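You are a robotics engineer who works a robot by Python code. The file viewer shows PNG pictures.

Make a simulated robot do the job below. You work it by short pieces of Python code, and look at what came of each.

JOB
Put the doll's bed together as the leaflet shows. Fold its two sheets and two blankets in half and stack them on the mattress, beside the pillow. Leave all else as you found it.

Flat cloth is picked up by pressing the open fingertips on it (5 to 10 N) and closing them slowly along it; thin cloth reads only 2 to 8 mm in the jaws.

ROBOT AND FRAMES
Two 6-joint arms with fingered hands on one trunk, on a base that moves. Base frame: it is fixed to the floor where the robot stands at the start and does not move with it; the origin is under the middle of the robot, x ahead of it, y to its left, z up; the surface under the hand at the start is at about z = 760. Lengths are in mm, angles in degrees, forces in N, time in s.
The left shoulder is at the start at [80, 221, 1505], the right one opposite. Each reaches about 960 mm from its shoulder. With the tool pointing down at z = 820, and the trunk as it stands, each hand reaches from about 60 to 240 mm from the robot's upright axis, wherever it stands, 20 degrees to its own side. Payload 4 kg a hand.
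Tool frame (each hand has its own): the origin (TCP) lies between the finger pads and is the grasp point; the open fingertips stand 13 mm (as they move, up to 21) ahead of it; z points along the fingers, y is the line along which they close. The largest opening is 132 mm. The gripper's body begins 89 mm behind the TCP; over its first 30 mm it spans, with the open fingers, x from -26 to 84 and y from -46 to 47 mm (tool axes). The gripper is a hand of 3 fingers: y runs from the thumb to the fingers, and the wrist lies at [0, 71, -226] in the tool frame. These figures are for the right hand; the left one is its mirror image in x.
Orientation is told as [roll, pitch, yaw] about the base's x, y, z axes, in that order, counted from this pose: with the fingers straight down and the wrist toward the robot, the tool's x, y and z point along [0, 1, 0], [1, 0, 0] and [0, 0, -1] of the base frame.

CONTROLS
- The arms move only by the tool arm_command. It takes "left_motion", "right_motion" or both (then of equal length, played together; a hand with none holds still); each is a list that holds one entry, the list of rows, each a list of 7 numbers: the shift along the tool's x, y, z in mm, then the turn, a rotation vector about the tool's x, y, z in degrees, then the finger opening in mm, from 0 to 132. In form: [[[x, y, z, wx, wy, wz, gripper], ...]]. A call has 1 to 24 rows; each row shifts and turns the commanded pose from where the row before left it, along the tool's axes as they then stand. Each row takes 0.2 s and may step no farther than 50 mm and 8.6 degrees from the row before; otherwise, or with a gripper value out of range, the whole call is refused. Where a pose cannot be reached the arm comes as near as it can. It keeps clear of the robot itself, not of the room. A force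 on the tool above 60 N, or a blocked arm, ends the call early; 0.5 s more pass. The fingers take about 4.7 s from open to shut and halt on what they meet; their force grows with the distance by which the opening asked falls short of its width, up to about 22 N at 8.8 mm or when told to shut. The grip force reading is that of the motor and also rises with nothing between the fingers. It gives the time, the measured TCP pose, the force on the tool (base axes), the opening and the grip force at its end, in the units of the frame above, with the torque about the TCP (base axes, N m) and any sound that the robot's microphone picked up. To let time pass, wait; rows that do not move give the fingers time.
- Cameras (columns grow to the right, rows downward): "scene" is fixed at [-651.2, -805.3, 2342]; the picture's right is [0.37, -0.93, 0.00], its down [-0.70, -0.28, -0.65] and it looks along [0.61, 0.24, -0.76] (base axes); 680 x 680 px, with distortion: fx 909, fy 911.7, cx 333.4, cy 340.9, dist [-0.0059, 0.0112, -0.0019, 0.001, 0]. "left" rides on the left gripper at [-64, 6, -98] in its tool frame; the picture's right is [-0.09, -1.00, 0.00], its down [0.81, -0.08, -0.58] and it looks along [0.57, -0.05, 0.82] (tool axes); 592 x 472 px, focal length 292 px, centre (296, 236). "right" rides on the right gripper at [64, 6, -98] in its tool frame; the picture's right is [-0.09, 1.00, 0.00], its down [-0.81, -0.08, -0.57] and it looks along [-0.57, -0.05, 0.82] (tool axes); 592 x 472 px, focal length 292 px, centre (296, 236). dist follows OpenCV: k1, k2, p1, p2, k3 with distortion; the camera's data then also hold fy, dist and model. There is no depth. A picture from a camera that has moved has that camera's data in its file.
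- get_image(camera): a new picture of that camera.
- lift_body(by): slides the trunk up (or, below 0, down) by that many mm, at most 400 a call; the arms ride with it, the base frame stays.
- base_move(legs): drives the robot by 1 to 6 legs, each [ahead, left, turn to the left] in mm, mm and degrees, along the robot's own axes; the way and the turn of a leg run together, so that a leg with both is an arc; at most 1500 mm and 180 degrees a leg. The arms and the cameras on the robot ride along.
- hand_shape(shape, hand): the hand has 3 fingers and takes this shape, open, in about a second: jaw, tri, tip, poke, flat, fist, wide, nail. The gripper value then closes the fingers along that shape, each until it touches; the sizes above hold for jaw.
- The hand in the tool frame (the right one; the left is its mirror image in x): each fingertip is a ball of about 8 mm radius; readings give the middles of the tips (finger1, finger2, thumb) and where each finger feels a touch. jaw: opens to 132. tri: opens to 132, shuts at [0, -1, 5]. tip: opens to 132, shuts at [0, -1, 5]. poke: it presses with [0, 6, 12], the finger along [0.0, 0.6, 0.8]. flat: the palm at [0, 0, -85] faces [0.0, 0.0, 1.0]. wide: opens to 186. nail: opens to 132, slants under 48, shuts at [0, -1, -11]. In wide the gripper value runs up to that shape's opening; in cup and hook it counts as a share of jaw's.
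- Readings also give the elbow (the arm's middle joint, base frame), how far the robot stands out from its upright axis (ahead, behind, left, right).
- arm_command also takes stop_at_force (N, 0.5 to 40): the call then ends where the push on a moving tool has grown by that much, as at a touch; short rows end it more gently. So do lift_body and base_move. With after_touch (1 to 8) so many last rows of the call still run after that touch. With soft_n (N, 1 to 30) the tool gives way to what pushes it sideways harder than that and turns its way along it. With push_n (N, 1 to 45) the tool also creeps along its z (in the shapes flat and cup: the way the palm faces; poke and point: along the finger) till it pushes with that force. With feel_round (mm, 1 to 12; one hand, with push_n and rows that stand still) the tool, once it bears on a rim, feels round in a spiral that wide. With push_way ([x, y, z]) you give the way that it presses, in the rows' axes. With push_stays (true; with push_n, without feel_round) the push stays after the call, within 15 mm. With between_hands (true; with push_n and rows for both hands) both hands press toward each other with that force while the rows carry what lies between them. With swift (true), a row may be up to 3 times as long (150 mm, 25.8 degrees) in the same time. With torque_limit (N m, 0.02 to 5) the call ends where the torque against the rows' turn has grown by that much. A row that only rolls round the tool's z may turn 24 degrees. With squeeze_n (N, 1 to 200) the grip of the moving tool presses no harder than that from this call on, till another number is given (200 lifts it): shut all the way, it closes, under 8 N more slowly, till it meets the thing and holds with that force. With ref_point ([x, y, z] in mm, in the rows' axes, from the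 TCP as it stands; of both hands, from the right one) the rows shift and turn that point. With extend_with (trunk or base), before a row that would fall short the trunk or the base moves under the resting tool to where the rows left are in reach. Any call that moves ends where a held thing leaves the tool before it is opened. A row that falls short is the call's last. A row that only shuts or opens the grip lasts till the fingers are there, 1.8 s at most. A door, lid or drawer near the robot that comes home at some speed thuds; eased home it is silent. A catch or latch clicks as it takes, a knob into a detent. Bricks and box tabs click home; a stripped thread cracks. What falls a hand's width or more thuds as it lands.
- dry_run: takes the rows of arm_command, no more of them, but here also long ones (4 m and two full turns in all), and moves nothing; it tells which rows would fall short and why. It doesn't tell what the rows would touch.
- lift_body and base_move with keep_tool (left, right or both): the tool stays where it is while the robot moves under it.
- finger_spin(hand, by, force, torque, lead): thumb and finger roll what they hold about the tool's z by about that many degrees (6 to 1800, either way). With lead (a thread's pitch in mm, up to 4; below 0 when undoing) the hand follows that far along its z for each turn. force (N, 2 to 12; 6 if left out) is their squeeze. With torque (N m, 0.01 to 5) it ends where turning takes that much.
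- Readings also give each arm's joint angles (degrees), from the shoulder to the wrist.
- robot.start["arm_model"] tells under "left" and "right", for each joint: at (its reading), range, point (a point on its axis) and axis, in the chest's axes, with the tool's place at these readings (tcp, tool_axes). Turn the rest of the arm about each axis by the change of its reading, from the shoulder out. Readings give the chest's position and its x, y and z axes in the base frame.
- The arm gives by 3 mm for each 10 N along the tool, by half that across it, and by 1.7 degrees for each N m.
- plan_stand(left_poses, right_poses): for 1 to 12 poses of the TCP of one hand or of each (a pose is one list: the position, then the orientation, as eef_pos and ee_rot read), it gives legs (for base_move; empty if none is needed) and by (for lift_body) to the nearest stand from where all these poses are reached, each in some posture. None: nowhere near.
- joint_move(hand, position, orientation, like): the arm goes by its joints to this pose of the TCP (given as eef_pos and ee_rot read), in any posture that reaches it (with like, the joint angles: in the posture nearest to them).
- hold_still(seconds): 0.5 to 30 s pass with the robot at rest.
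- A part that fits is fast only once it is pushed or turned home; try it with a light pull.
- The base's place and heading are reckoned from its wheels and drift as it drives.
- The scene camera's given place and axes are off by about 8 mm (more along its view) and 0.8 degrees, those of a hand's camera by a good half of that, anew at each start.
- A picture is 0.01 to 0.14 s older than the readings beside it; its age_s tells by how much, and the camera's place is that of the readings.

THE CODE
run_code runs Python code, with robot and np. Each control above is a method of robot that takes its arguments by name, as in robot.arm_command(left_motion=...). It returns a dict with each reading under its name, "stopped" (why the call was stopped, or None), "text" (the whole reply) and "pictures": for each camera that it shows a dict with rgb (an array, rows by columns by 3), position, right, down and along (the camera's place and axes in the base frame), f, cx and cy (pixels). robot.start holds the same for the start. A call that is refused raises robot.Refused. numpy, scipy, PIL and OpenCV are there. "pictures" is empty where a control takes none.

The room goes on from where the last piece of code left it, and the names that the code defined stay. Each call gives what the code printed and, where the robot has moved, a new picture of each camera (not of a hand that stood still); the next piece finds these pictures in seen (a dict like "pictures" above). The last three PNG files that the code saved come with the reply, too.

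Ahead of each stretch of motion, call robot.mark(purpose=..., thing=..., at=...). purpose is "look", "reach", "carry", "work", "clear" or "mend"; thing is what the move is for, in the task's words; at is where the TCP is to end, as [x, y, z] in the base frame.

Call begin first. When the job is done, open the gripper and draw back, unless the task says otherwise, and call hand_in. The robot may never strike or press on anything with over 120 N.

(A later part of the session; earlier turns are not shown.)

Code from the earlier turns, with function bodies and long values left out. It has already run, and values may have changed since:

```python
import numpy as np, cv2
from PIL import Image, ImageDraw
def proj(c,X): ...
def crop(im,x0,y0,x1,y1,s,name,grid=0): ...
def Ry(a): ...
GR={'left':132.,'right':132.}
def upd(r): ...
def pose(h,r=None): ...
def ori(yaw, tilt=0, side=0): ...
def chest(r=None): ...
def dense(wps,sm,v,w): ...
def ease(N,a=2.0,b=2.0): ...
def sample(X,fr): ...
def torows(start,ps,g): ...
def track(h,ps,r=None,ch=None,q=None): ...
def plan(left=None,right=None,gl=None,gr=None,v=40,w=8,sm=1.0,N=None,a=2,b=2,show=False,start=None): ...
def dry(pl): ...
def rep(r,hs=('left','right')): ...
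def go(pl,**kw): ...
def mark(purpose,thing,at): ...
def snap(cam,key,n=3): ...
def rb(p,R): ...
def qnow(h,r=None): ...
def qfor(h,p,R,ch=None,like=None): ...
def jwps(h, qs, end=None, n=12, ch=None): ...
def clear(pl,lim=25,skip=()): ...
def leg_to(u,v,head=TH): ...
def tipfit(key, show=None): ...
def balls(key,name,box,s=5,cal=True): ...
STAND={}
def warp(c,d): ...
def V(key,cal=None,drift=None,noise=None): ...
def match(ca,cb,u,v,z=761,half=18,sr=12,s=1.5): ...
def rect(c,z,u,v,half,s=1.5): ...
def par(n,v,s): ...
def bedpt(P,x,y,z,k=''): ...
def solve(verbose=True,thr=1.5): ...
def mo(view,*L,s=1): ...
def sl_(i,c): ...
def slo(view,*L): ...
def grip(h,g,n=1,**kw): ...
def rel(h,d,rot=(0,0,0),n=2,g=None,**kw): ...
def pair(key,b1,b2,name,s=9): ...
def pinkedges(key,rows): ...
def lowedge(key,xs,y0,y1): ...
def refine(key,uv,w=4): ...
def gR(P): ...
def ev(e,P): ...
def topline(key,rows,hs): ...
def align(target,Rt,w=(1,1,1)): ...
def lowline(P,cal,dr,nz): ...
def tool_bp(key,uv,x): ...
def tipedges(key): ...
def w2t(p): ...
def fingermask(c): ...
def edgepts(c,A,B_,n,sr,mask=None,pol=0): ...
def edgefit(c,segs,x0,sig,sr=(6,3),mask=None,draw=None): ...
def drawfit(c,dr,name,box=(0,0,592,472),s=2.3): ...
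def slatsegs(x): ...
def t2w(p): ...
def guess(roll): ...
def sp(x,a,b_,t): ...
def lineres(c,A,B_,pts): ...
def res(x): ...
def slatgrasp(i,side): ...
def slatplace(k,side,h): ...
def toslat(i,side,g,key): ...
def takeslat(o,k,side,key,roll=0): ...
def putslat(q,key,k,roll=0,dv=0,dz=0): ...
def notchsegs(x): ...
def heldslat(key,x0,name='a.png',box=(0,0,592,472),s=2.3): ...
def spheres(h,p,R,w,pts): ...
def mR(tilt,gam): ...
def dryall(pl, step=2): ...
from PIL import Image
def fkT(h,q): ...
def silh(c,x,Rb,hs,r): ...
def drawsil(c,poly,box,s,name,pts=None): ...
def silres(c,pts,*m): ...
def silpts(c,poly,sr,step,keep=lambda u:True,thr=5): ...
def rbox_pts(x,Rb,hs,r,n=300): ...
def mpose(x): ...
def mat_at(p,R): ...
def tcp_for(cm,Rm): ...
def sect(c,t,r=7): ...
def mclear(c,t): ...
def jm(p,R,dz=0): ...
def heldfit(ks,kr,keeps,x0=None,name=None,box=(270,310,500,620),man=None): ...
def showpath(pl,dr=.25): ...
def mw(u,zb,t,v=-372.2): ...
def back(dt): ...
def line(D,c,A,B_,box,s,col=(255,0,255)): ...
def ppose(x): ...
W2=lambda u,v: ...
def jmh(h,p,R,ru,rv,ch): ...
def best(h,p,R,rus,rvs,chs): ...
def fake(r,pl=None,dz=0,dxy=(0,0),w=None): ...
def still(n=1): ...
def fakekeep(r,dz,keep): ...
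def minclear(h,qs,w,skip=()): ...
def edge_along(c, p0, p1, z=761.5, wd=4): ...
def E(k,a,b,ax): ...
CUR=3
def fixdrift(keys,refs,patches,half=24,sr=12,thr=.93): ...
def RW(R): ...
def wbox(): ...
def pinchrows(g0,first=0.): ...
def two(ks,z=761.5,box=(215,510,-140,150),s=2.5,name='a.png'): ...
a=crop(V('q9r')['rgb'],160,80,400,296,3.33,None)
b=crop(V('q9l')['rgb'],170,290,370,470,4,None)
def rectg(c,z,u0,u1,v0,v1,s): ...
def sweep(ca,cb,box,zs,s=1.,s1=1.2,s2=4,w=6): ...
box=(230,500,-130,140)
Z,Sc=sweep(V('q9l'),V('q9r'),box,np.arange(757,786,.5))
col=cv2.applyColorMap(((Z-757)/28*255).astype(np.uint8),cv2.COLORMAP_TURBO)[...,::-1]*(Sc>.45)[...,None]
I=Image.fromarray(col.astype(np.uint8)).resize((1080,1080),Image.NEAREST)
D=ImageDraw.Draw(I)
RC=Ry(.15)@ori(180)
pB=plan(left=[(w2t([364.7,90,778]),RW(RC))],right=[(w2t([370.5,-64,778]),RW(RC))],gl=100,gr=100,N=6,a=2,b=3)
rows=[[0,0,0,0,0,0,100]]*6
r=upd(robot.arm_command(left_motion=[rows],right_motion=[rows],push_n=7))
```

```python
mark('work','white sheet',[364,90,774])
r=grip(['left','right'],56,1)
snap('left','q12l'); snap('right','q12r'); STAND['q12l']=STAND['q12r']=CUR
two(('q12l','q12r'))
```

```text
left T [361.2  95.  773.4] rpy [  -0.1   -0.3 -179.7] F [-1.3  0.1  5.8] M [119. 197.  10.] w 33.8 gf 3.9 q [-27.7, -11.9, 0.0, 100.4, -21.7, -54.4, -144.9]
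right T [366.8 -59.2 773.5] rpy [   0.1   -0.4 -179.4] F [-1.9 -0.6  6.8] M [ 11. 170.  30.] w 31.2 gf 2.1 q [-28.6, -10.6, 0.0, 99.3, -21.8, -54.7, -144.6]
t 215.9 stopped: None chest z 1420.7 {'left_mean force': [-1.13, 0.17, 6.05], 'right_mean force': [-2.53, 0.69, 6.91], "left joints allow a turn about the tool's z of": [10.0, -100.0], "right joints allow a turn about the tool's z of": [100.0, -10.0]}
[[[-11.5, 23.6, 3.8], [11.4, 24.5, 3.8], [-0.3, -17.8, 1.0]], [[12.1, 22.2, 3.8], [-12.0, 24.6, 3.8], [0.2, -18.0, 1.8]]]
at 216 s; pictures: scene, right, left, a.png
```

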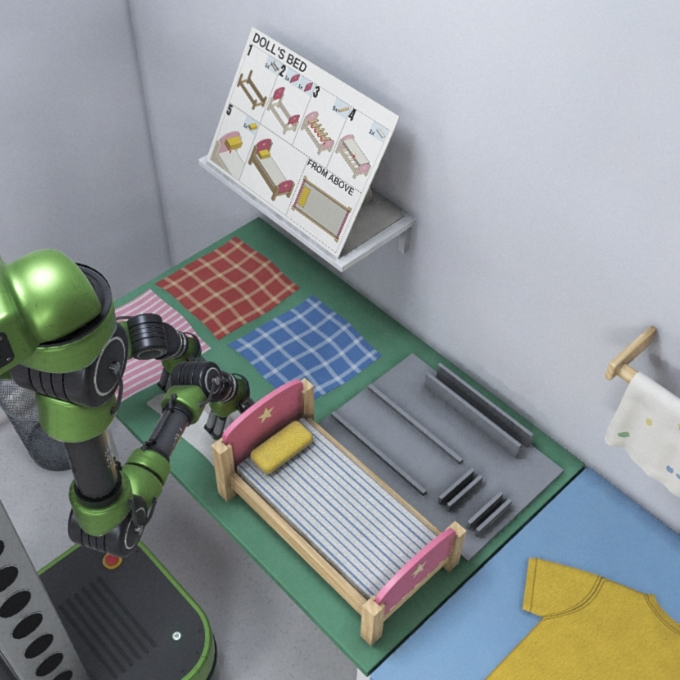

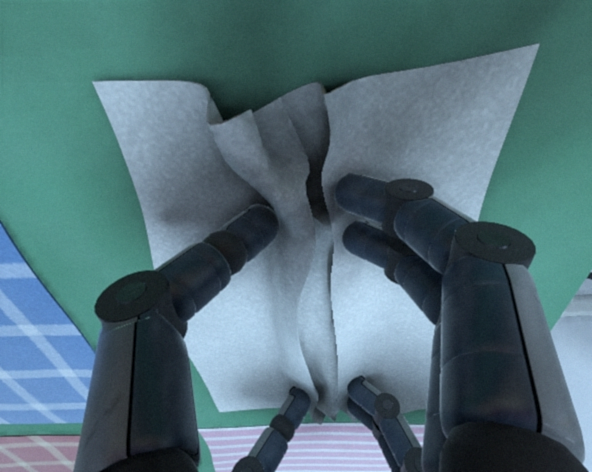

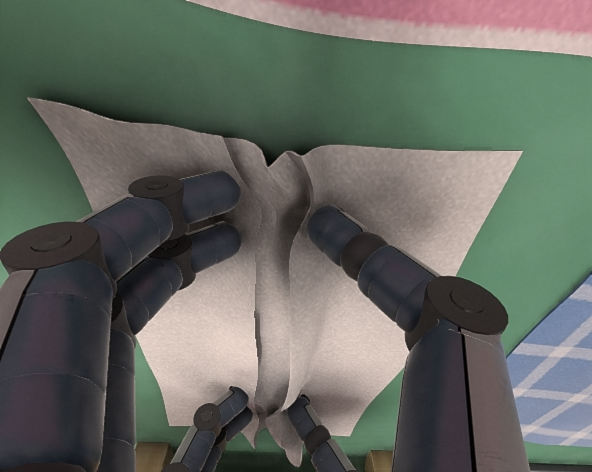

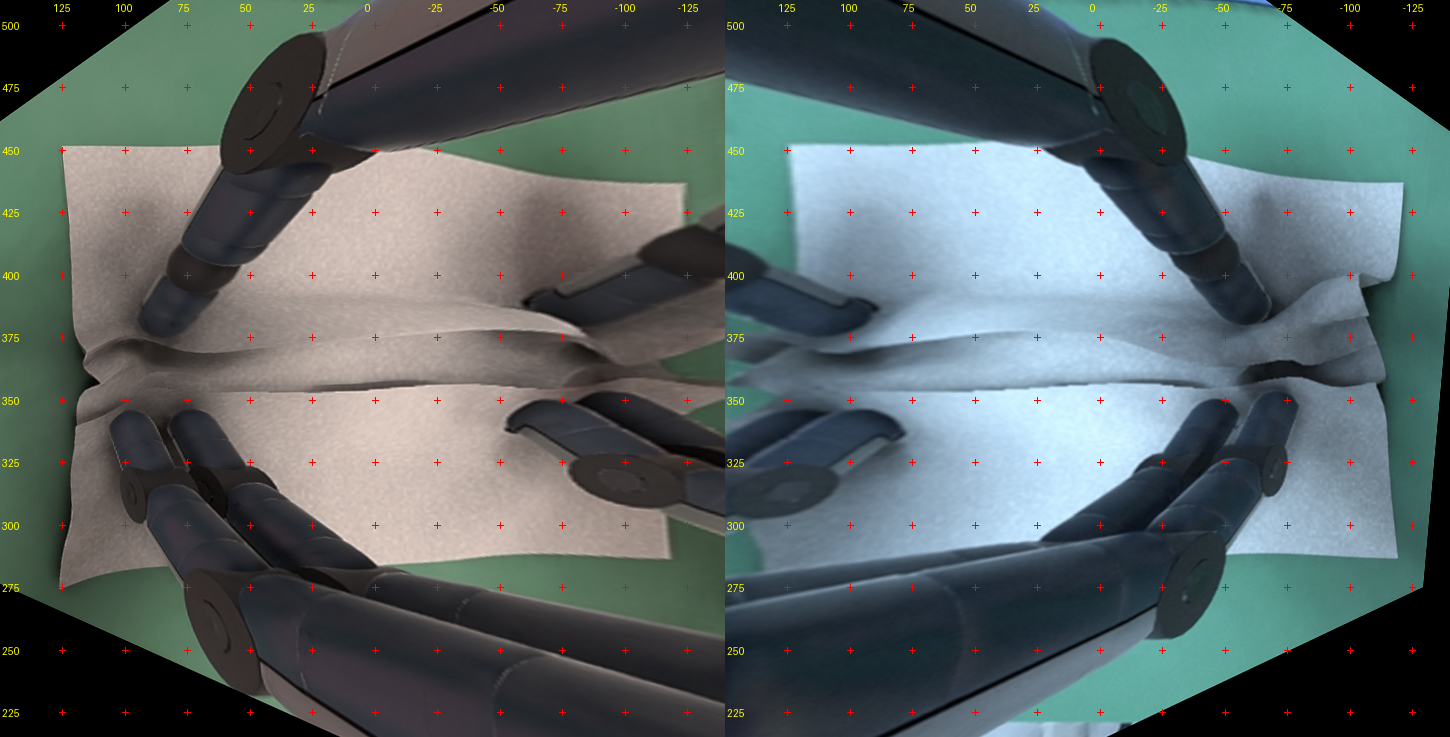

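```python
snap('left','q12l',8); snap('right','q12r',8)
g=lambda x:x.point(lambda v:min(255,1.35*v))
crop(V('q12r')['rgb'],170,60,400,440,3.6,None).point(lambda v:min(255,1.3*v)).save('a.png')
crop(V('q12l')['rgb'],170,110,400,472,3.8,None).point(lambda v:min(255,1.3*v)).save('b.png')
```

```text
at 216 s; pictures: a.png, b.png
```

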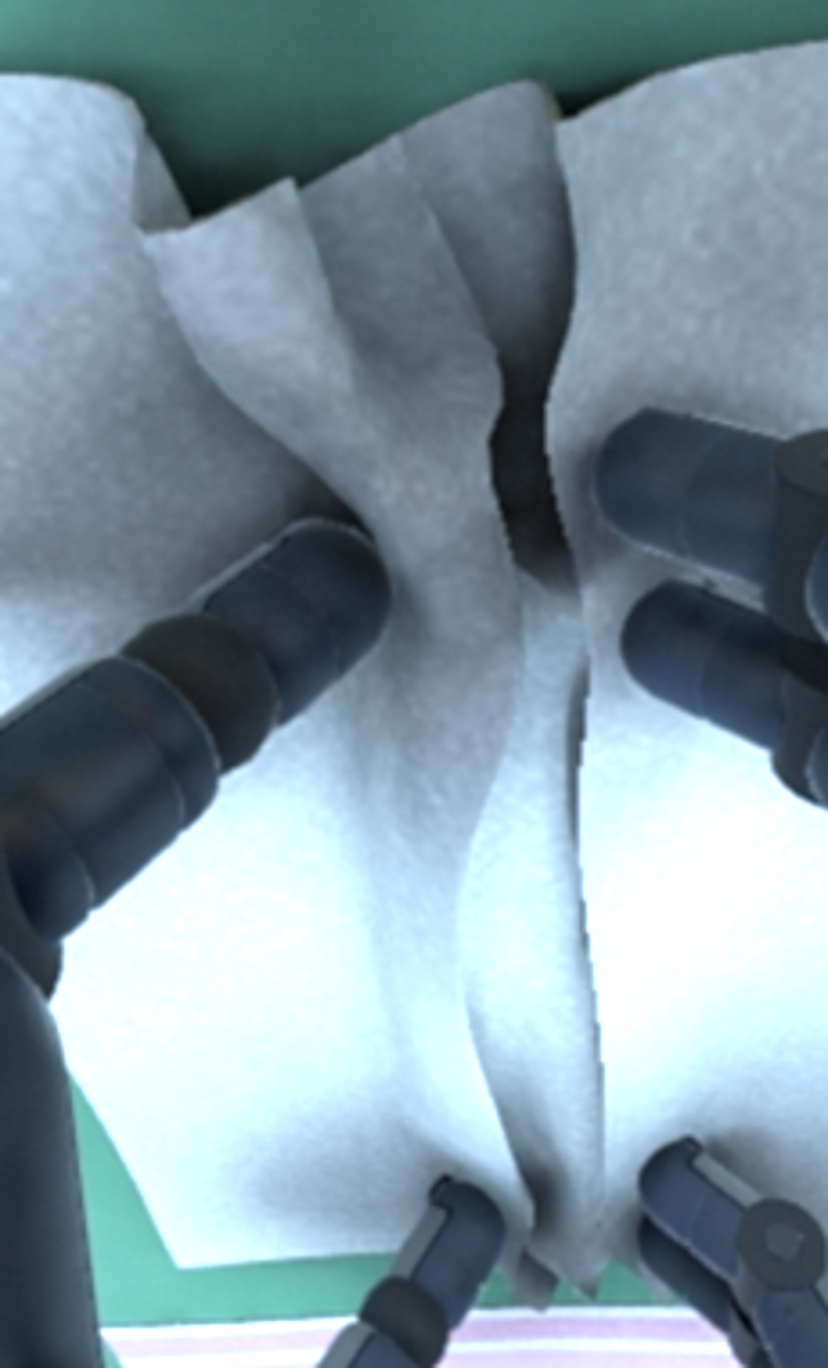

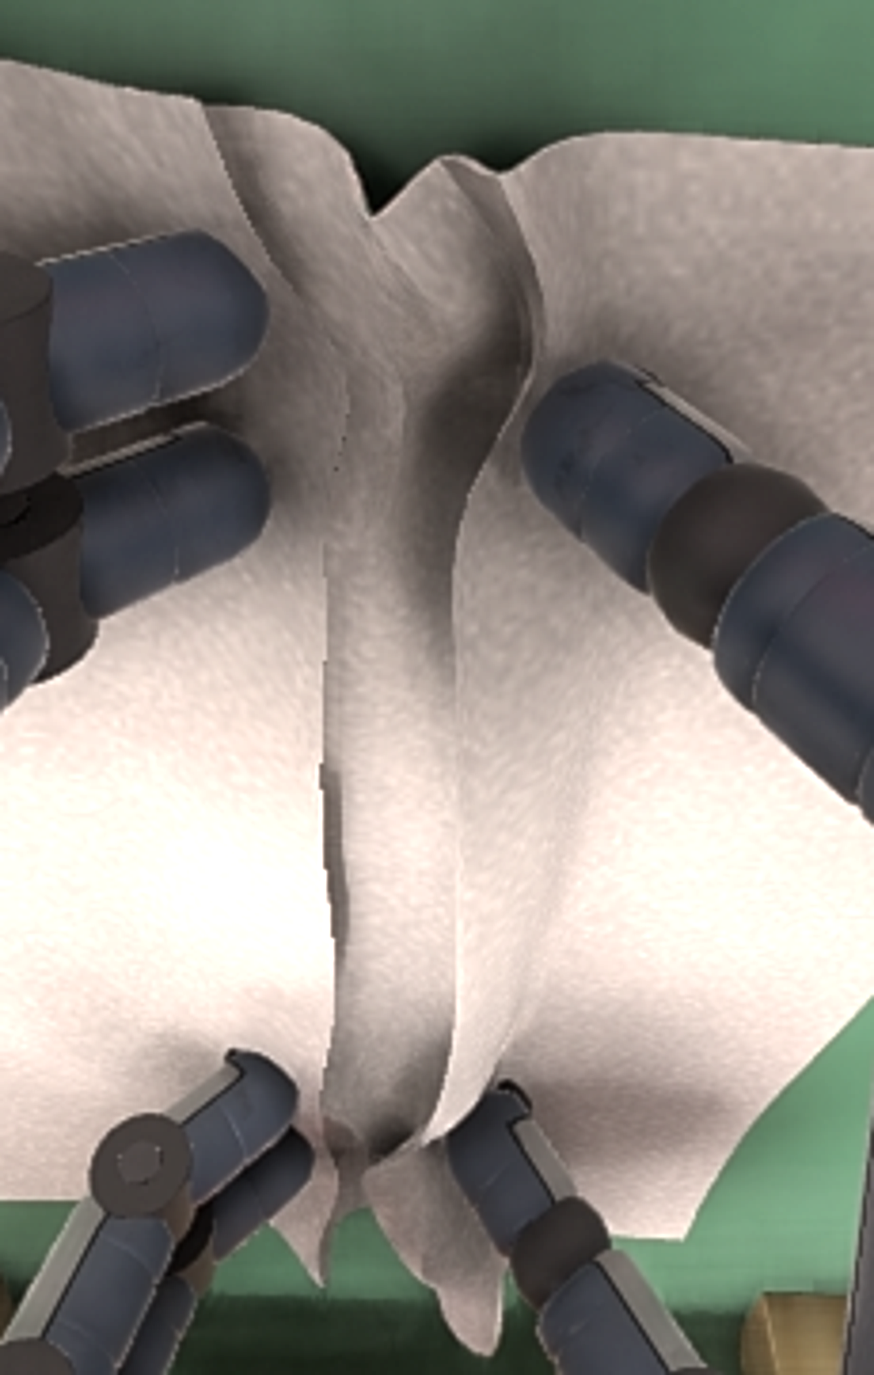

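```python
def hp(x,s):
    y=(cv2.GaussianBlur(x,(0,0),.35*s)-cv2.GaussianBlur(x,(0,0),1.6*s))/(cv2.GaussianBlur(x,(0,0),1.6*s)+5); y=np.clip(y,-.04,.04); return y
def flow(ka,kb,box,s=2,rng=(-22,22,-14,14),w=3):
    a,b=[hp(rectg(V(k),761.5,*box,s),s) for k in (ka,kb)]; g=lambda x:cv2.GaussianBlur(x,(0,0),w*s); gb=g(b*b)
    best=np.full(a.shape,-1.); DU=np.zeros(a.shape); DV=DU.copy(); ga=g(a*a)
    for du in np.arange(rng[0],rng[1]+.1,.5):
        for dv in np.arange(rng[2],rng[3]+.1,.5):
            sh=(int(round(du*s)),int(round(dv*s))); bb=np.roll(b,sh,(0,1)); sc=g(a*bb)/np.sqrt(ga*np.roll(gb,sh,(0,1))+1e-12)
            m=sc>best; best[m]=sc[m]; DU[m]=du; DV[m]=dv
    return DU,DV,best
def vis(X,ok,lim): return (cv2.applyColorMap((np.clip((X+lim)/(2*lim),0,1)*255).astype(np.uint8),cv2.COLORMAP_TURBO)[...,::-1]*ok[...,None]).astype(np.uint8)
rowsI=[]
for ka,kb,box in [('q2l','q4l',(280,450,20,130)),('q2l','q10l',(280,450,20,130)),('q2r','q5r',(280,450,-125,-15)),('q2r','q10r',(280,450,-125,-15))]:
    DU,DV,S=flow(ka,kb,box,rng=(-16,18,-9,9)); ok=S>.6
    rowsI.append(np.vstack([vis(DU,ok,16),vis(DV,ok,8)]))
    j=int((box[3]-(112 if 'l' in ka else -90))*2); print(ka,kb,[(int(box[1]-i/2),DU[i,j],DV[i,j]) for i in range(20,330,14) if ok[i,j]])
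Image.fromarray(np.hstack(rowsI)).resize((1760,1360),Image.NEAREST).save('a.png')
```

```text
q2l q4l [(440, np.float64(-3.0), np.float64(0.0)), (433, np.float64(-2.5), np.float64(-0.5)), (426, np.float64(-2.5), np.float64(-0.5)), (419, np.float64(-2.0), np.float64(-0.5)), (412, np.float64(-1.5), np.float64(-0.5)), (405, np.float64(-1.0), np.float64(-0.5)), (398, np.float64(0.0), np.float64(-0.5)), (391, np.float64(0.5), np.float64(-1.0)), (384, np.float64(1.0), np.float64(-1.0)), (377, np.float64(2.0), np.float64(-1.5)), (370, np.float64(2.5), np.float64(-1.5)), (363, np.float64(2.5), np.float64(-2.0)), (356, np.float64(2.5), np.float64(-2.0)), (349, np.float64(2.5), np.float64(-1.5)), (314, np.float64(5.0), np.float64(-0.5)), (307, np.float64(5.5), np.float64(-0.5)), (300, np.float64(6.0), np.float64(-0.5)), (293, np.float64(6.5), np.float64(0.0)), (286, np.float64(7.0), np.float64(0.0))]
q2l q10l [(440, np.float64(-2.0), np.float64(-1.5)), (433, np.float64(-2.0), np.float64(-2.0)), (426, np.float64(-1.5), np.float64(-2.0)), (419, np.float64(-1.5), np.float64(-2.0)), (412, np.float64(-1.5), np.float64(-2.0)), (405, np.float64(-1.0), np.float64(-2.0)), (398, np.float64(-1.0), np.float64(-2.0)), (391, np.float64(-0.5), np.float64(-2.5)), (384, np.float64(0.0), np.float64(-3.0)), (342, np.float64(6.0), np.float64(-6.0)), (335, np.float64(6.5), np.float64(-6.0)), (328, np.float64(7.0), np.float64(-6.0)), (321, np.float64(7.0), np.float64(-5.5)), (314, np.float64(7.5), np.float64(-5.0)), (307, np.float64(7.5), np.float64(-5.0)), (300, np.float64(8.0), np.float64(-4.5)), (293, np.float64(8.0), np.float64(-4.5)), (286, np.float64(8.5), np.float64(-4.5))]
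q2r q5r [(440, np.float64(-1.0), np.float64(0.5)), (433, np.float64(-0.5), np.float64(0.5)), (426, np.float64(-0.5), np.float64(0.5)), (419, np.float64(0.0), np.float64(0.5)), (412, np.float64(0.5), np.float64(0.5)), (405, np.float64(0.5), np.float64(0.5)), (398, np.float64(1.0), np.float64(0.5)), (391, np.float64(1.0), np.float64(0.5)), (384, np.float64(1.5), np.float64(0.5)), (377, np.float64(1.5), np.float64(0.5)), (370, np.float64(1.5), np.float64(0.5)), (363, np.float64(1.5), np.float64(0.5)), (356, np.float64(2.0), np.float64(0.5)), (349, np.float64(2.0), np.float64(0.5)), (342, np.float64(2.0), np.float64(0.5)), (335, np.float64(2.0), np.float64(0.5)), (328, np.float64(2.5), np.float64(0.5)), (321, np.float64(2.5), np.float64(0.5)), (314, np.float64(2.5), np.float64(0.5)), (307, np.float64(2.5), np.float64(0.5)), (300, np.float64(2.5), np.float64(1.0)), (293, np.float64(2.5), np.float64(1.0)), (286, np.float64(2.5), np.float64(1.5))]
q2r q10r [(440, np.float64(-3.0), np.float64(1.5)), (342, np.float64(14.5), np.float64(4.5)), (335, np.float64(15.0), np.float64(3.5)), (328, np.float64(15.5), np.float64(2.5)), (321, np.float64(15.5), np.float64(2.0)), (314, np.float64(16.0), np.float64(2.0)), (307, np.float64(16.0), np.float64(1.5)), (300, np.float64(16.0), np.float64(1.0)), (293, np.float64(16.0), np.float64(1.0)), (286, np.float64(16.0), np.float64(0.5))]
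at 216 s; pictures: a.png
```

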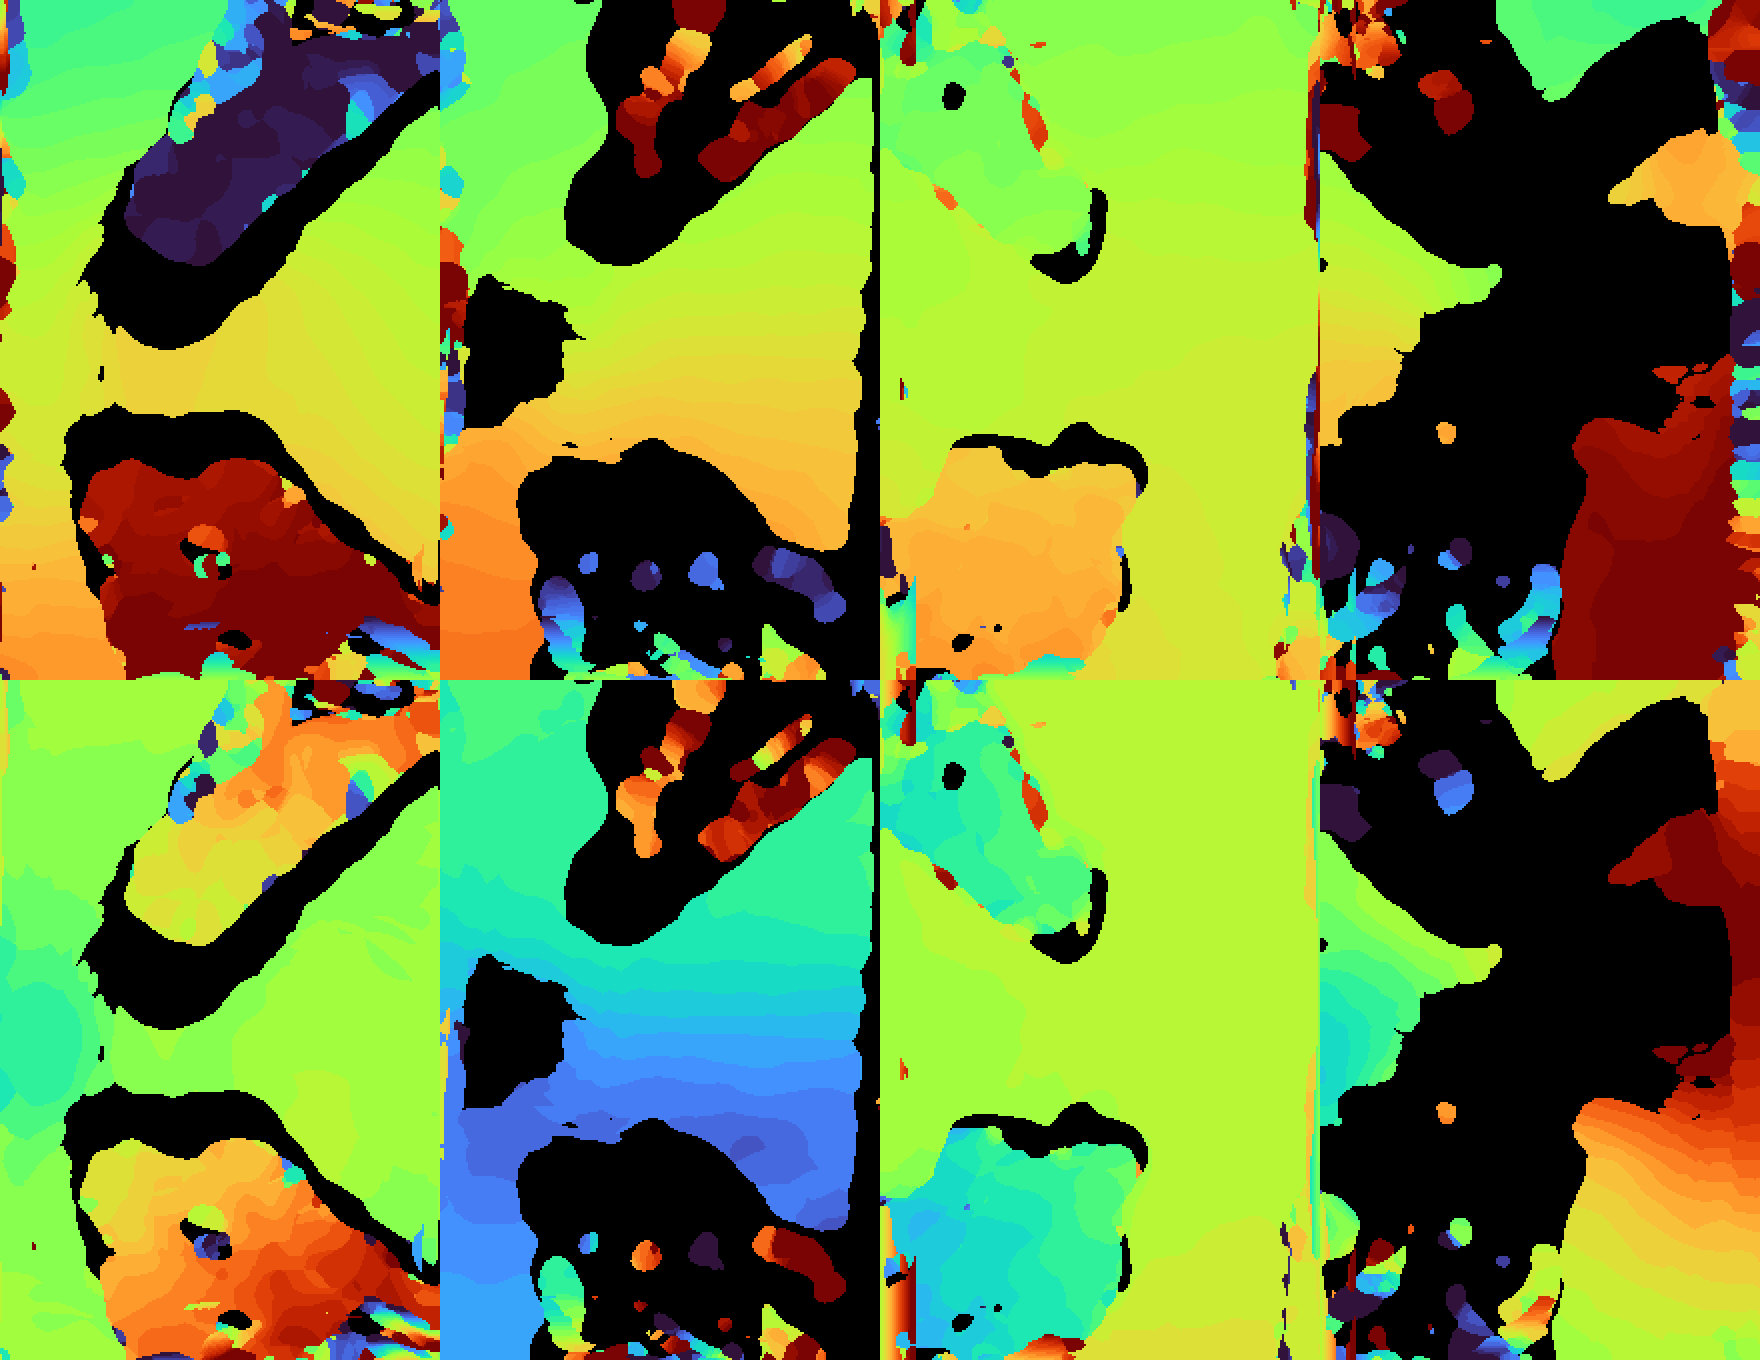

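```python
mark('mend','white sheet',[364,90,774])
r=grip(['left','right'],114,2)
snap('left','q13l'); snap('right','q13r'); STAND['q13l']=STAND['q13r']=CUR
two(('q13l','q13r'))
```

```text
left T [362.3  94.6 775. ] rpy [  -0.1   -0.4 -179.6] F [ 0.3 -0.4 -0.1] M [69. 42. 10.] w 113.4 gf 0.1 q [-27.8, -11.8, 0.0, 100.8, -21.6, -54.8, -145.0]
right T [368.6 -59.1 774.3] rpy [   0.1   -0.4 -179.4] F [0.  0.4 0.2] M [-55. -25. -20.] w 113.6 gf 0.1 q [-28.5, -10.5, 0.0, 99.5, -21.8, -54.8, -144.7]
t 218.9 stopped: None chest z 1420.6 {'left_mean force': [-0.19, -0.16, 1.07], 'right_mean force': [-0.1, 0.38, 1.4], "left joints allow a turn about the tool's z of": [10.0, -100.0], "right joints allow a turn about the tool's z of": [100.0, -10.0]}
[[[-12.7, 65.3, 4.6], [12.0, 65.0, 5.2], [-0.1, -66.2, 4.1]], [[11.4, 65.2, 4.2], [-11.7, 65.1, 5.7], [0.8, -65.9, 4.4]]]
at 219 s; pictures: scene, right, left, a.png
```

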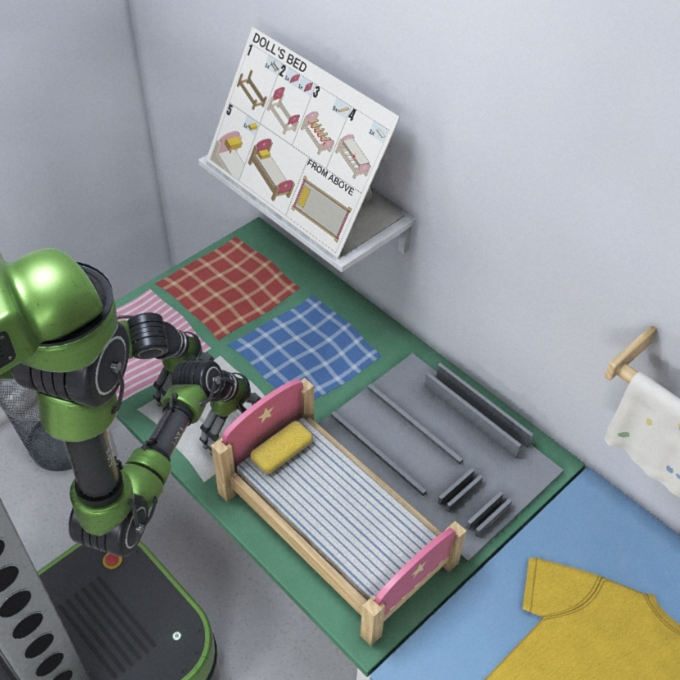

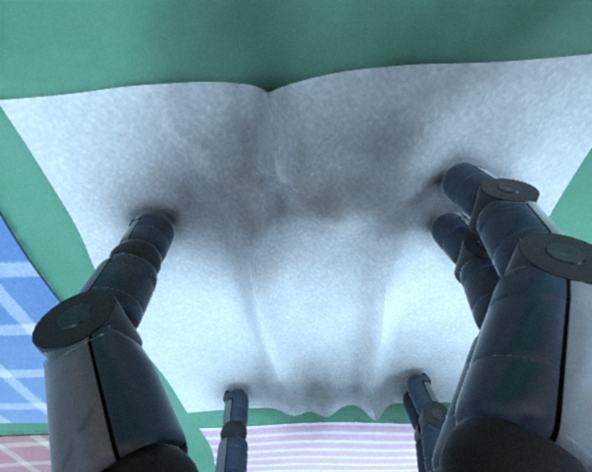

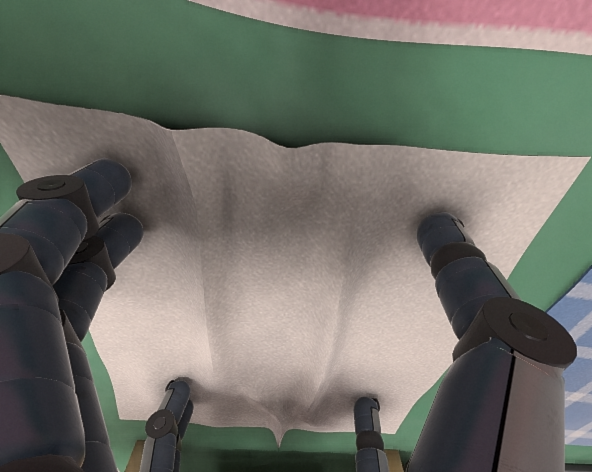

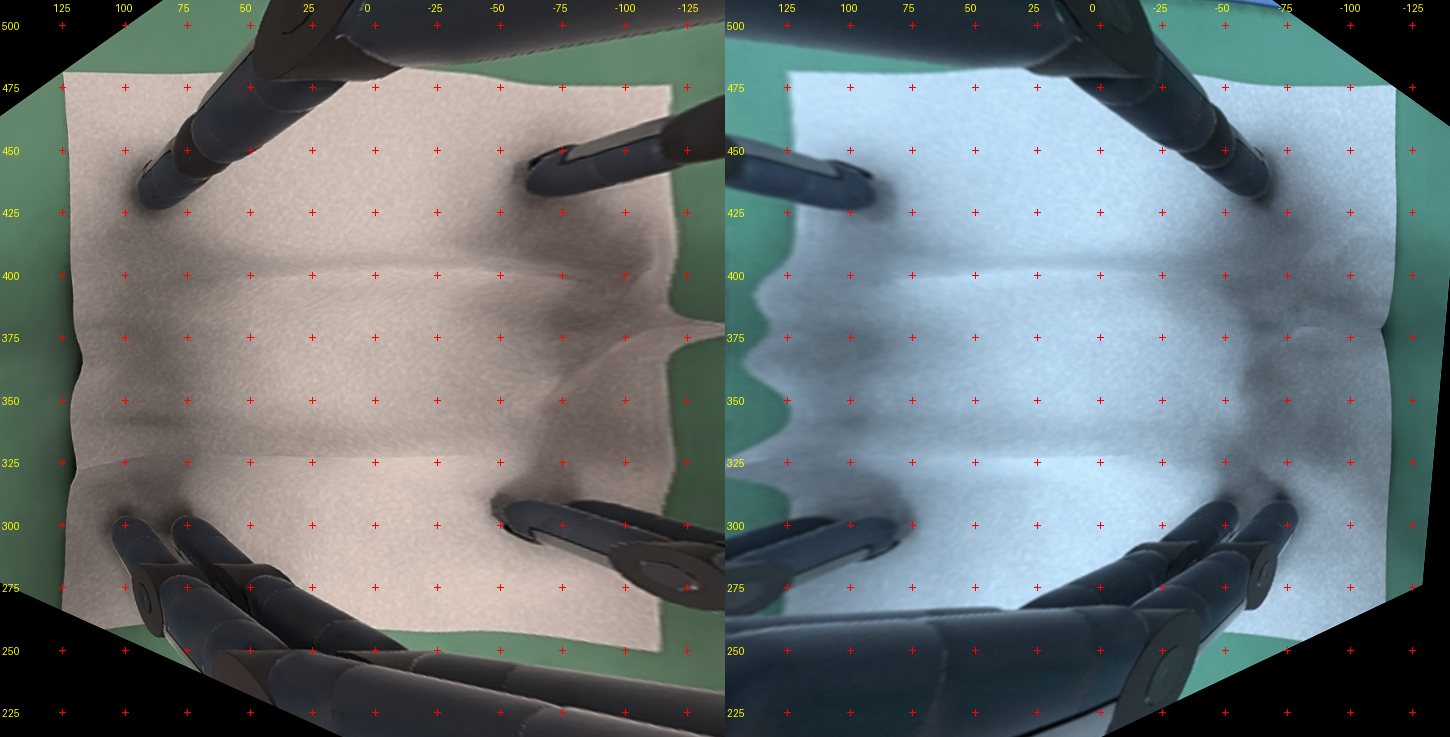

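```python
rows=[[0,0,0,0,0,0,114]]*5
r=upd(robot.arm_command(left_motion=[rows],right_motion=[rows],push_n=6)); rep(r)
r=grip(['left','right'],132,1)
snap('left','q14l'); snap('right','q14r'); STAND['q14l']=STAND['q14r']=CUR
two(('q14l','q14r'))
```

```text
left T [362.5  94.9 773.5] rpy [  -0.2   -0.3 -179.7] F [0.6 3.  7. ] M [ -1. 197. -30.] w 115.4 gf 0.1 q [-27.8, -11.7, 0.0, 100.3, -21.9, -54.4, -144.8]
right T [368.2 -59.  773.7] rpy [   0.1    0.2 -179.4] F [-0.2 -0.8  6.4] M [-128.  -80.  -10.] w 115.7 gf 0.0 q [-28.6, -10.7, 0.0, 99.4, -22.2, -54.2, -144.2]
t 220.7 stopped: None chest z 1420.7 {'left_mean force': [1.19, 0.95, 5.56], 'right_mean force': [-0.29, 0.15, 5.33], "left joints allow a turn about the tool's z of": [10.0, -100.0], "right joints allow a turn about the tool's z of": [100.0, -10.0]}
left T [363.   94.7 774. ] rpy [  -0.2   -0.2 -179.6] F [ 0.9 -0.1 -0.1] M [ 13. 116.  10.] w 131.6 gf 0.1 q [-27.8, -11.8, 0.0, 100.5, -21.9, -54.4, -144.7]
right T [368.5 -58.9 774.1] rpy [   0.1    0.1 -179.4] F [-0.3 -0.  -0.3] M [ 20. -68. -10.] w 131.3 gf 0.1 q [-28.7, -10.8, 0.0, 99.5, -22.2, -54.4, -144.2]
t 222.8 stopped: None chest z 1420.6 {'left_mean force': [0.49, -0.28, 0.71], 'right_mean force': [-0.43, 0.36, 0.51], "left joints allow a turn about the tool's z of": [10.0, -100.0], "right joints allow a turn about the tool's z of": [100.0, -10.0]}
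[[[-11.7, 74.6, 5.2], [12.2, 73.9, 4.7], [0.1, -75.8, 4.2]], [[11.6, 74.3, 4.5], [-12.6, 73.6, 4.9], [-0.1, -75.5, 3.3]]]
at 223 s; pictures: scene, right, left, a.png
```

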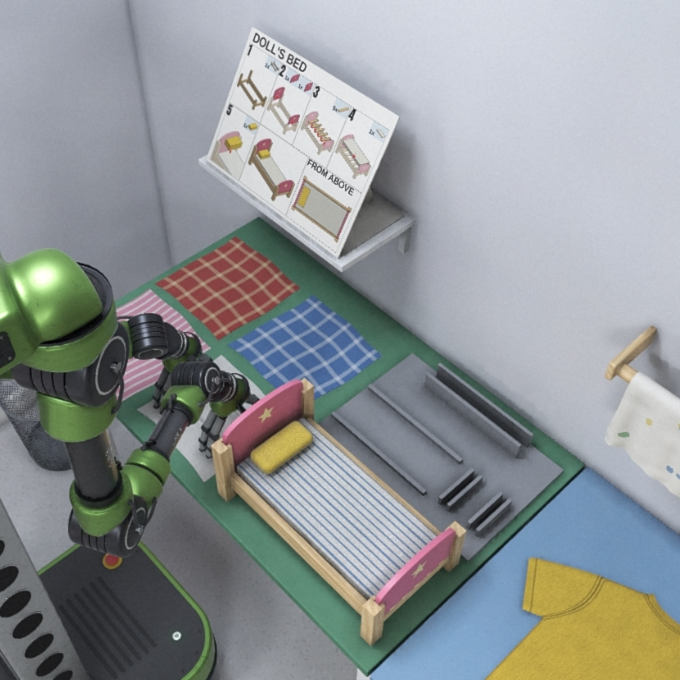

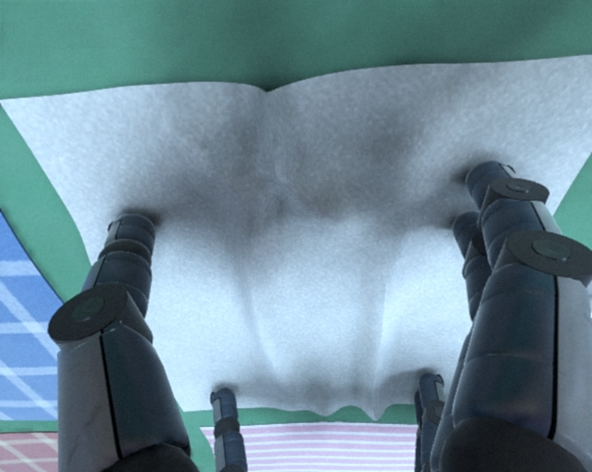

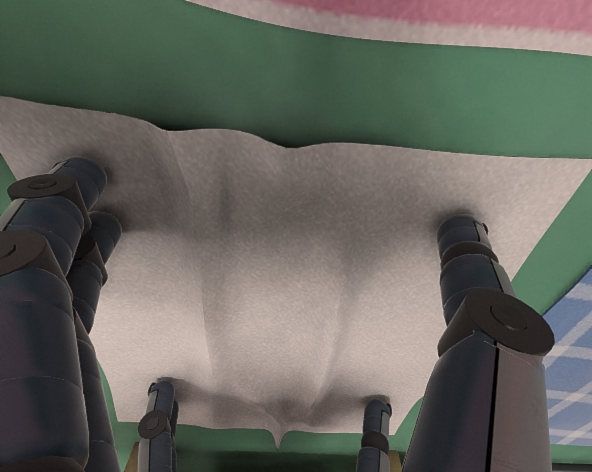

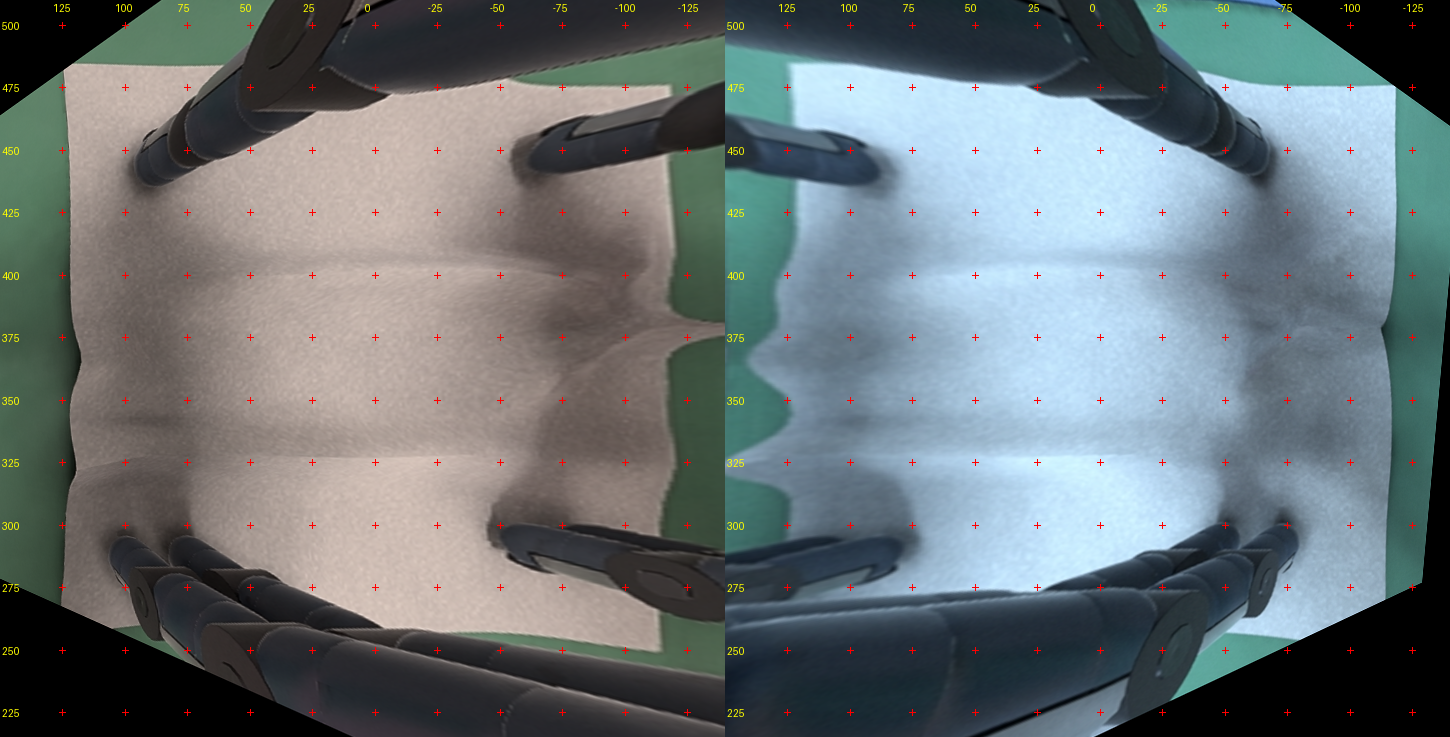

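```python
pl_,Rl=pose('left'); pr,Rr=pose('right')
tl,tr_=w2t([368.5,88,786]),w2t([365.5,-64,786])
pB=plan(left=[(tl,RW(RC))],right=[(tr_,RW(RC))],gl=[132,100,62],gr=[132,100,62],N=3,a=0,b=0)
for h in pB: pB[h]['rows'].append([0,0,0,0,0,0,62])
r=go(pB)
r=grip(['left','right'],62,1) if max(r['left_width'],r['right_width'])>66 else r
pB=plan(left=[(tl-[0,0,8],RW(RC))],right=[(tr_-[0,0,8],RW(RC))],N=2,a=0,b=0)
for h in pB: pB[h]['rows']+= [[0,0,0,0,0,0,62]]*5
mark('work','white sheet',[368,88,774])
r=go(pB,push_n=7); print(r['left_fingertips'],r['right_fingertips'])
snap('left','q15l'); snap('right','q15r'); STAND['q15l']=STAND['q15r']=CUR
two(('q15l','q15r'))
```

```text
left N 3 step 4.1 0.1 ikerr 0.0 margins [ 79.  55.  45. 143.  59.  26.] dq 1.0 qend [ -28.  -11.  102.  -21.  -56. -146.]
right N 3 step 4.3 0.1 ikerr 0.0 margins [ 78.  55.  45. 142.  59.  27.] dq 1.0 qend [ -29.  -11.  102.  -22.  -56. -145.]
left T [365.1  93.1 782.8] rpy [  -0.2   -0.2 -179.6] F [ 0.3 -0.4  0.5] M [52. 79.  0.] w 66.8 gf 6.1 q [-27.9, -11.6, 0.0, 101.8, -21.6, -55.8, -145.3]
right T [362.7 -59.5 782.6] rpy [  -0.3   -0.3 -180. ] F [-0.1 -0.2 -0.3] M [ 21. -46.   0.] w 70.5 gf 11.4 q [-28.9, -11.6, 0.0, 101.8, -21.7, -56.1, -144.2]
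t 224.2 stopped: None chest z 1420.6 {"left joints allow a turn about the tool's z of": [10.0, -100.0], "right joints allow a turn about the tool's z of": [100.0, -10.0]}
left T [365.1  93.  782.8] rpy [  -0.2   -0.2 -179.6] F [ 0.5 -0.6  0.8] M [ 67. 118.  10.] w 61.1 gf 0.1 q [-27.9, -11.6, 0.0, 101.8, -21.6, -55.8, -145.3]
right T [362.9 -59.4 782.6] rpy [  -0.3   -0.3 -180. ] F [-0.2  0.  -0.5] M [  7. -41. -10.] w 61.6 gf 0.1 q [-28.9, -11.5, 0.0, 101.8, -21.7, -56.1, -144.2]
t 224.9 stopped: None chest z 1420.6 {'left_mean force': [0.07, -0.46, 0.46], 'right_mean force': [-0.12, -0.05, -0.57], "left joints allow a turn about the tool's z of": [10.0, -100.0], "right joints allow a turn about the tool's z of": [100.0, -10.0]}
[[[-12.4, 38.7, 4.6], [12.0, 39.4, 5.0], [-0.6, -40.0, 3.2]], [[12.2, 38.8, 5.7], [-11.6, 38.8, 4.7], [-0.2, -39.4, 4.5]]]
left N 2 step 2.4 0.1 ikerr 0.0 margins [ 79.  55.  46. 143.  60.  27.] dq 0.0 qend [ -28.  -11.  100.  -21.  -55. -145.]
right N 2 step 2.3 0.2 ikerr 0.0 margins [ 78.  55.  46. 142.  59.  28.] dq 0.0 qend [ -29.  -11.  100.  -22.  -55. -144.]
left T [365.   92.3 774.8] rpy [  0.2  -0.2 179.9] F [-0.7 -0.1  6.9] M [ 44. 316.  10.] w 62.4 gf 0.1 q [-27.6, -11.4, 0.0, 100.2, -21.0, -54.1, -145.6]
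right T [363.4 -59.  775.2] rpy [   0.    0. -180.] F [-0.7 -1.1  6.9] M [-93.  35. -10.] w 61.6 gf 0.1 q [-29.1, -11.2, 0.0, 100.1, -22.6, -54.9, -143.3]
t 226.9 stopped: None chest z 1420.7 {'left_mean force': [-0.53, 0.78, 7.31], 'right_mean force': [-0.99, -0.66, 7.72], "left joints allow a turn about the tool's z of": [10.0, -100.0], "right joints allow a turn about the tool's z of": [100.0, -10.0]}
[[-12.4, 38.7, 4.6], [12.0, 39.4, 5.0], [-0.6, -40.0, 3.2]] [[11.7, 39.0, 6.4], [-12.4, 39.8, 5.5], [-0.1, -39.6, 4.6]]
at 227 s; pictures: scene, right, left, a.png
```

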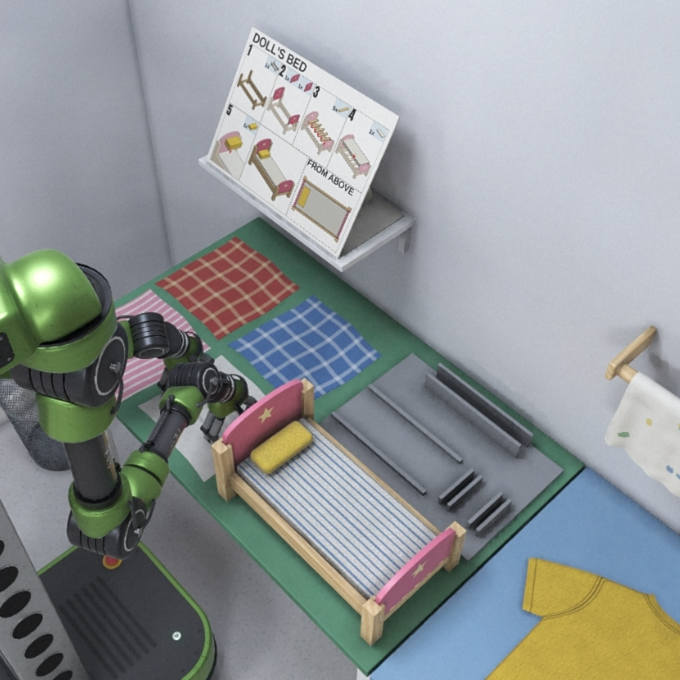

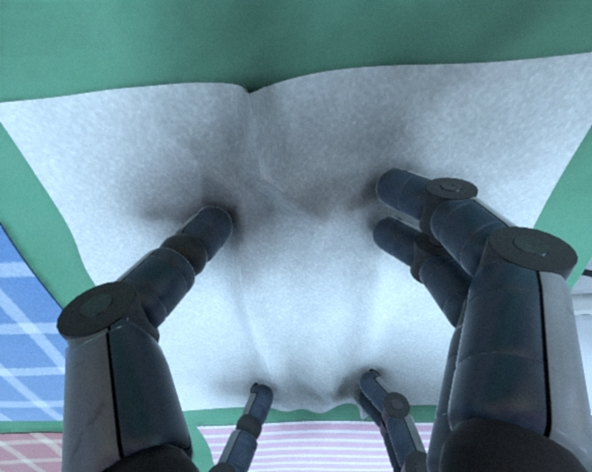

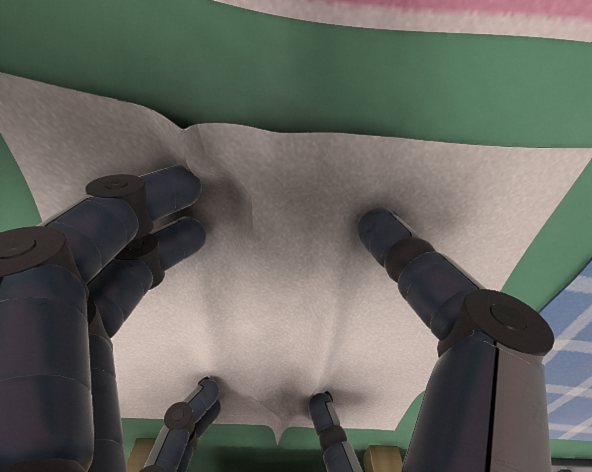

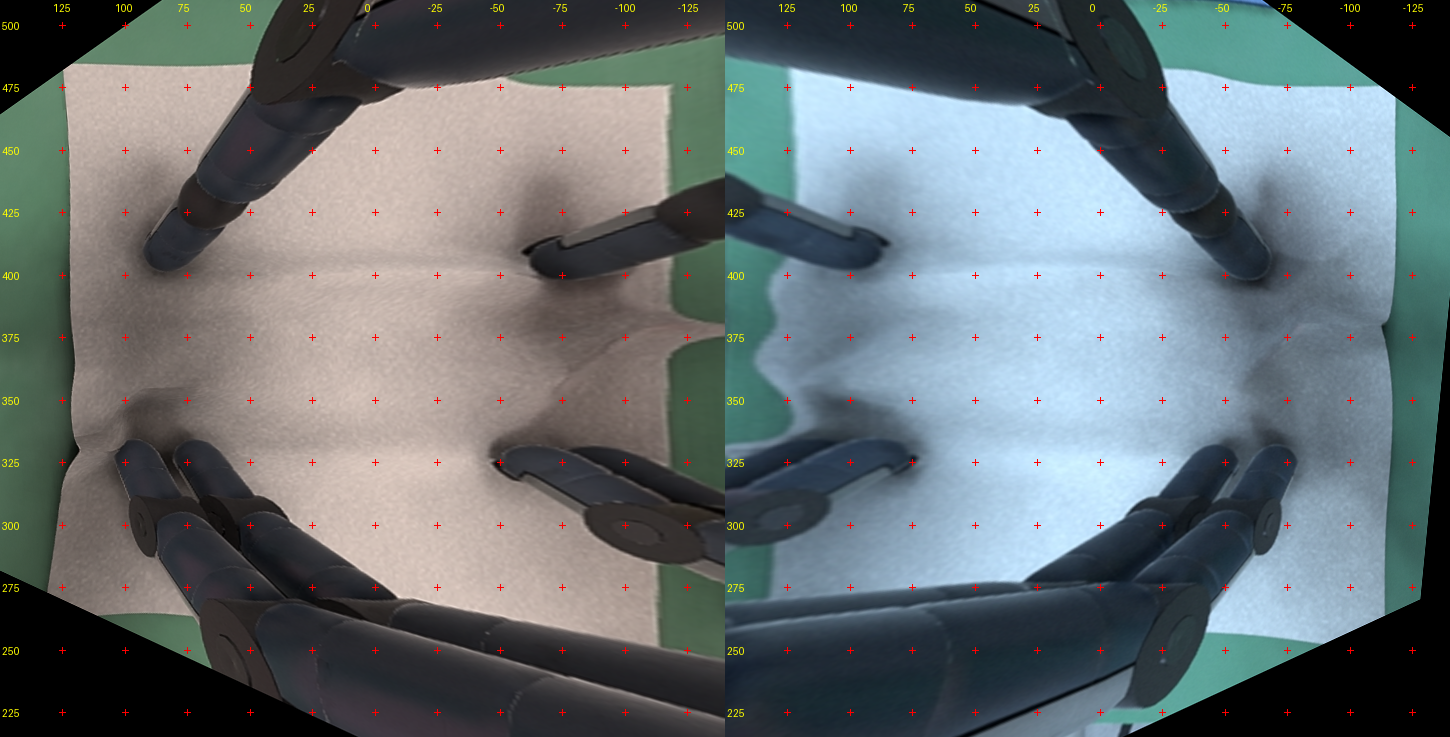

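```python
r=grip(['left','right'],0,1)
snap('left','q16l',1); snap('right','q16r',1); STAND['q16l']=STAND['q16r']=CUR
r=upd(robot.hold_still(seconds=.8)); rep(r); print(r['left_fingertips'],r['right_fingertips'])
snap('left','q17l'); snap('right','q17r'); STAND['q17l']=STAND['q17r']=CUR
two(('q17l','q17r'))
```

```text
left T [365.6  92.  773.6] rpy [  0.2   0.2 180. ] F [ 0.4 -0.9  3.9] M [47. 65. 10.] w 12.2 gf 22.1 q [-27.8, -11.5, 0.0, 100.1, -21.6, -53.7, -145.0]
right T [363.3 -58.9 772.7] rpy [   0.1   -0.2 -179.8] F [-1.1  1.3  1.6] M [ 12. -50.   0.] w 15.6 gf 21.5 q [-29.1, -11.2, 0.0, 99.7, -22.6, -54.7, -143.4]
t 230.4 stopped: None chest z 1420.7 {'left_mean force': [-0.61, -0.14, 4.96], 'right_mean force': [-0.87, 0.28, 5.4], "left joints allow a turn about the tool's z of": [10.0, -100.0], "right joints allow a turn about the tool's z of": [100.0, -10.0]}
[[[-12.1, 17.5, 3.5], [12.1, 16.6, 3.9], [1.1, 0.6, -1.9]], [[12.0, -0.1, 1.8], [-11.9, 9.5, 1.3], [-0.1, -11.1, -0.5]]]
left T [365.5  92.  773.6] rpy [  0.2   0.2 180. ] F [ 1.1 -0.9  4. ] M [57. 92. 10.] w 12.2 gf 21.7 q [-27.8, -11.5, 0.0, 100.1, -21.6, -53.6, -145.0]
right T [363.1 -58.8 773.5] rpy [   0.2   -0.2 -179.8] F [-1.7  1.4  3.5] M [ -6. -36.  10.] w 11.7 gf 22.1 q [-29.2, -11.2, 0.0, 99.8, -22.6, -54.8, -143.4]
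t 231.2 stopped: None chest z 1420.7 {'left_mean force': [0.34, -1.2, 4.01], 'right_mean force': [-0.74, 1.9, 2.67]}
[[-12.1, 17.5, 3.5], [12.1, 16.6, 3.9], [-0.3, -0.2, -1.5]] [[12.2, 0.0, 3.0], [-12.1, 8.8, 2.0], [-0.4, -12.0, 1.1]]
at 231 s; pictures: scene, right, left, a.png
```

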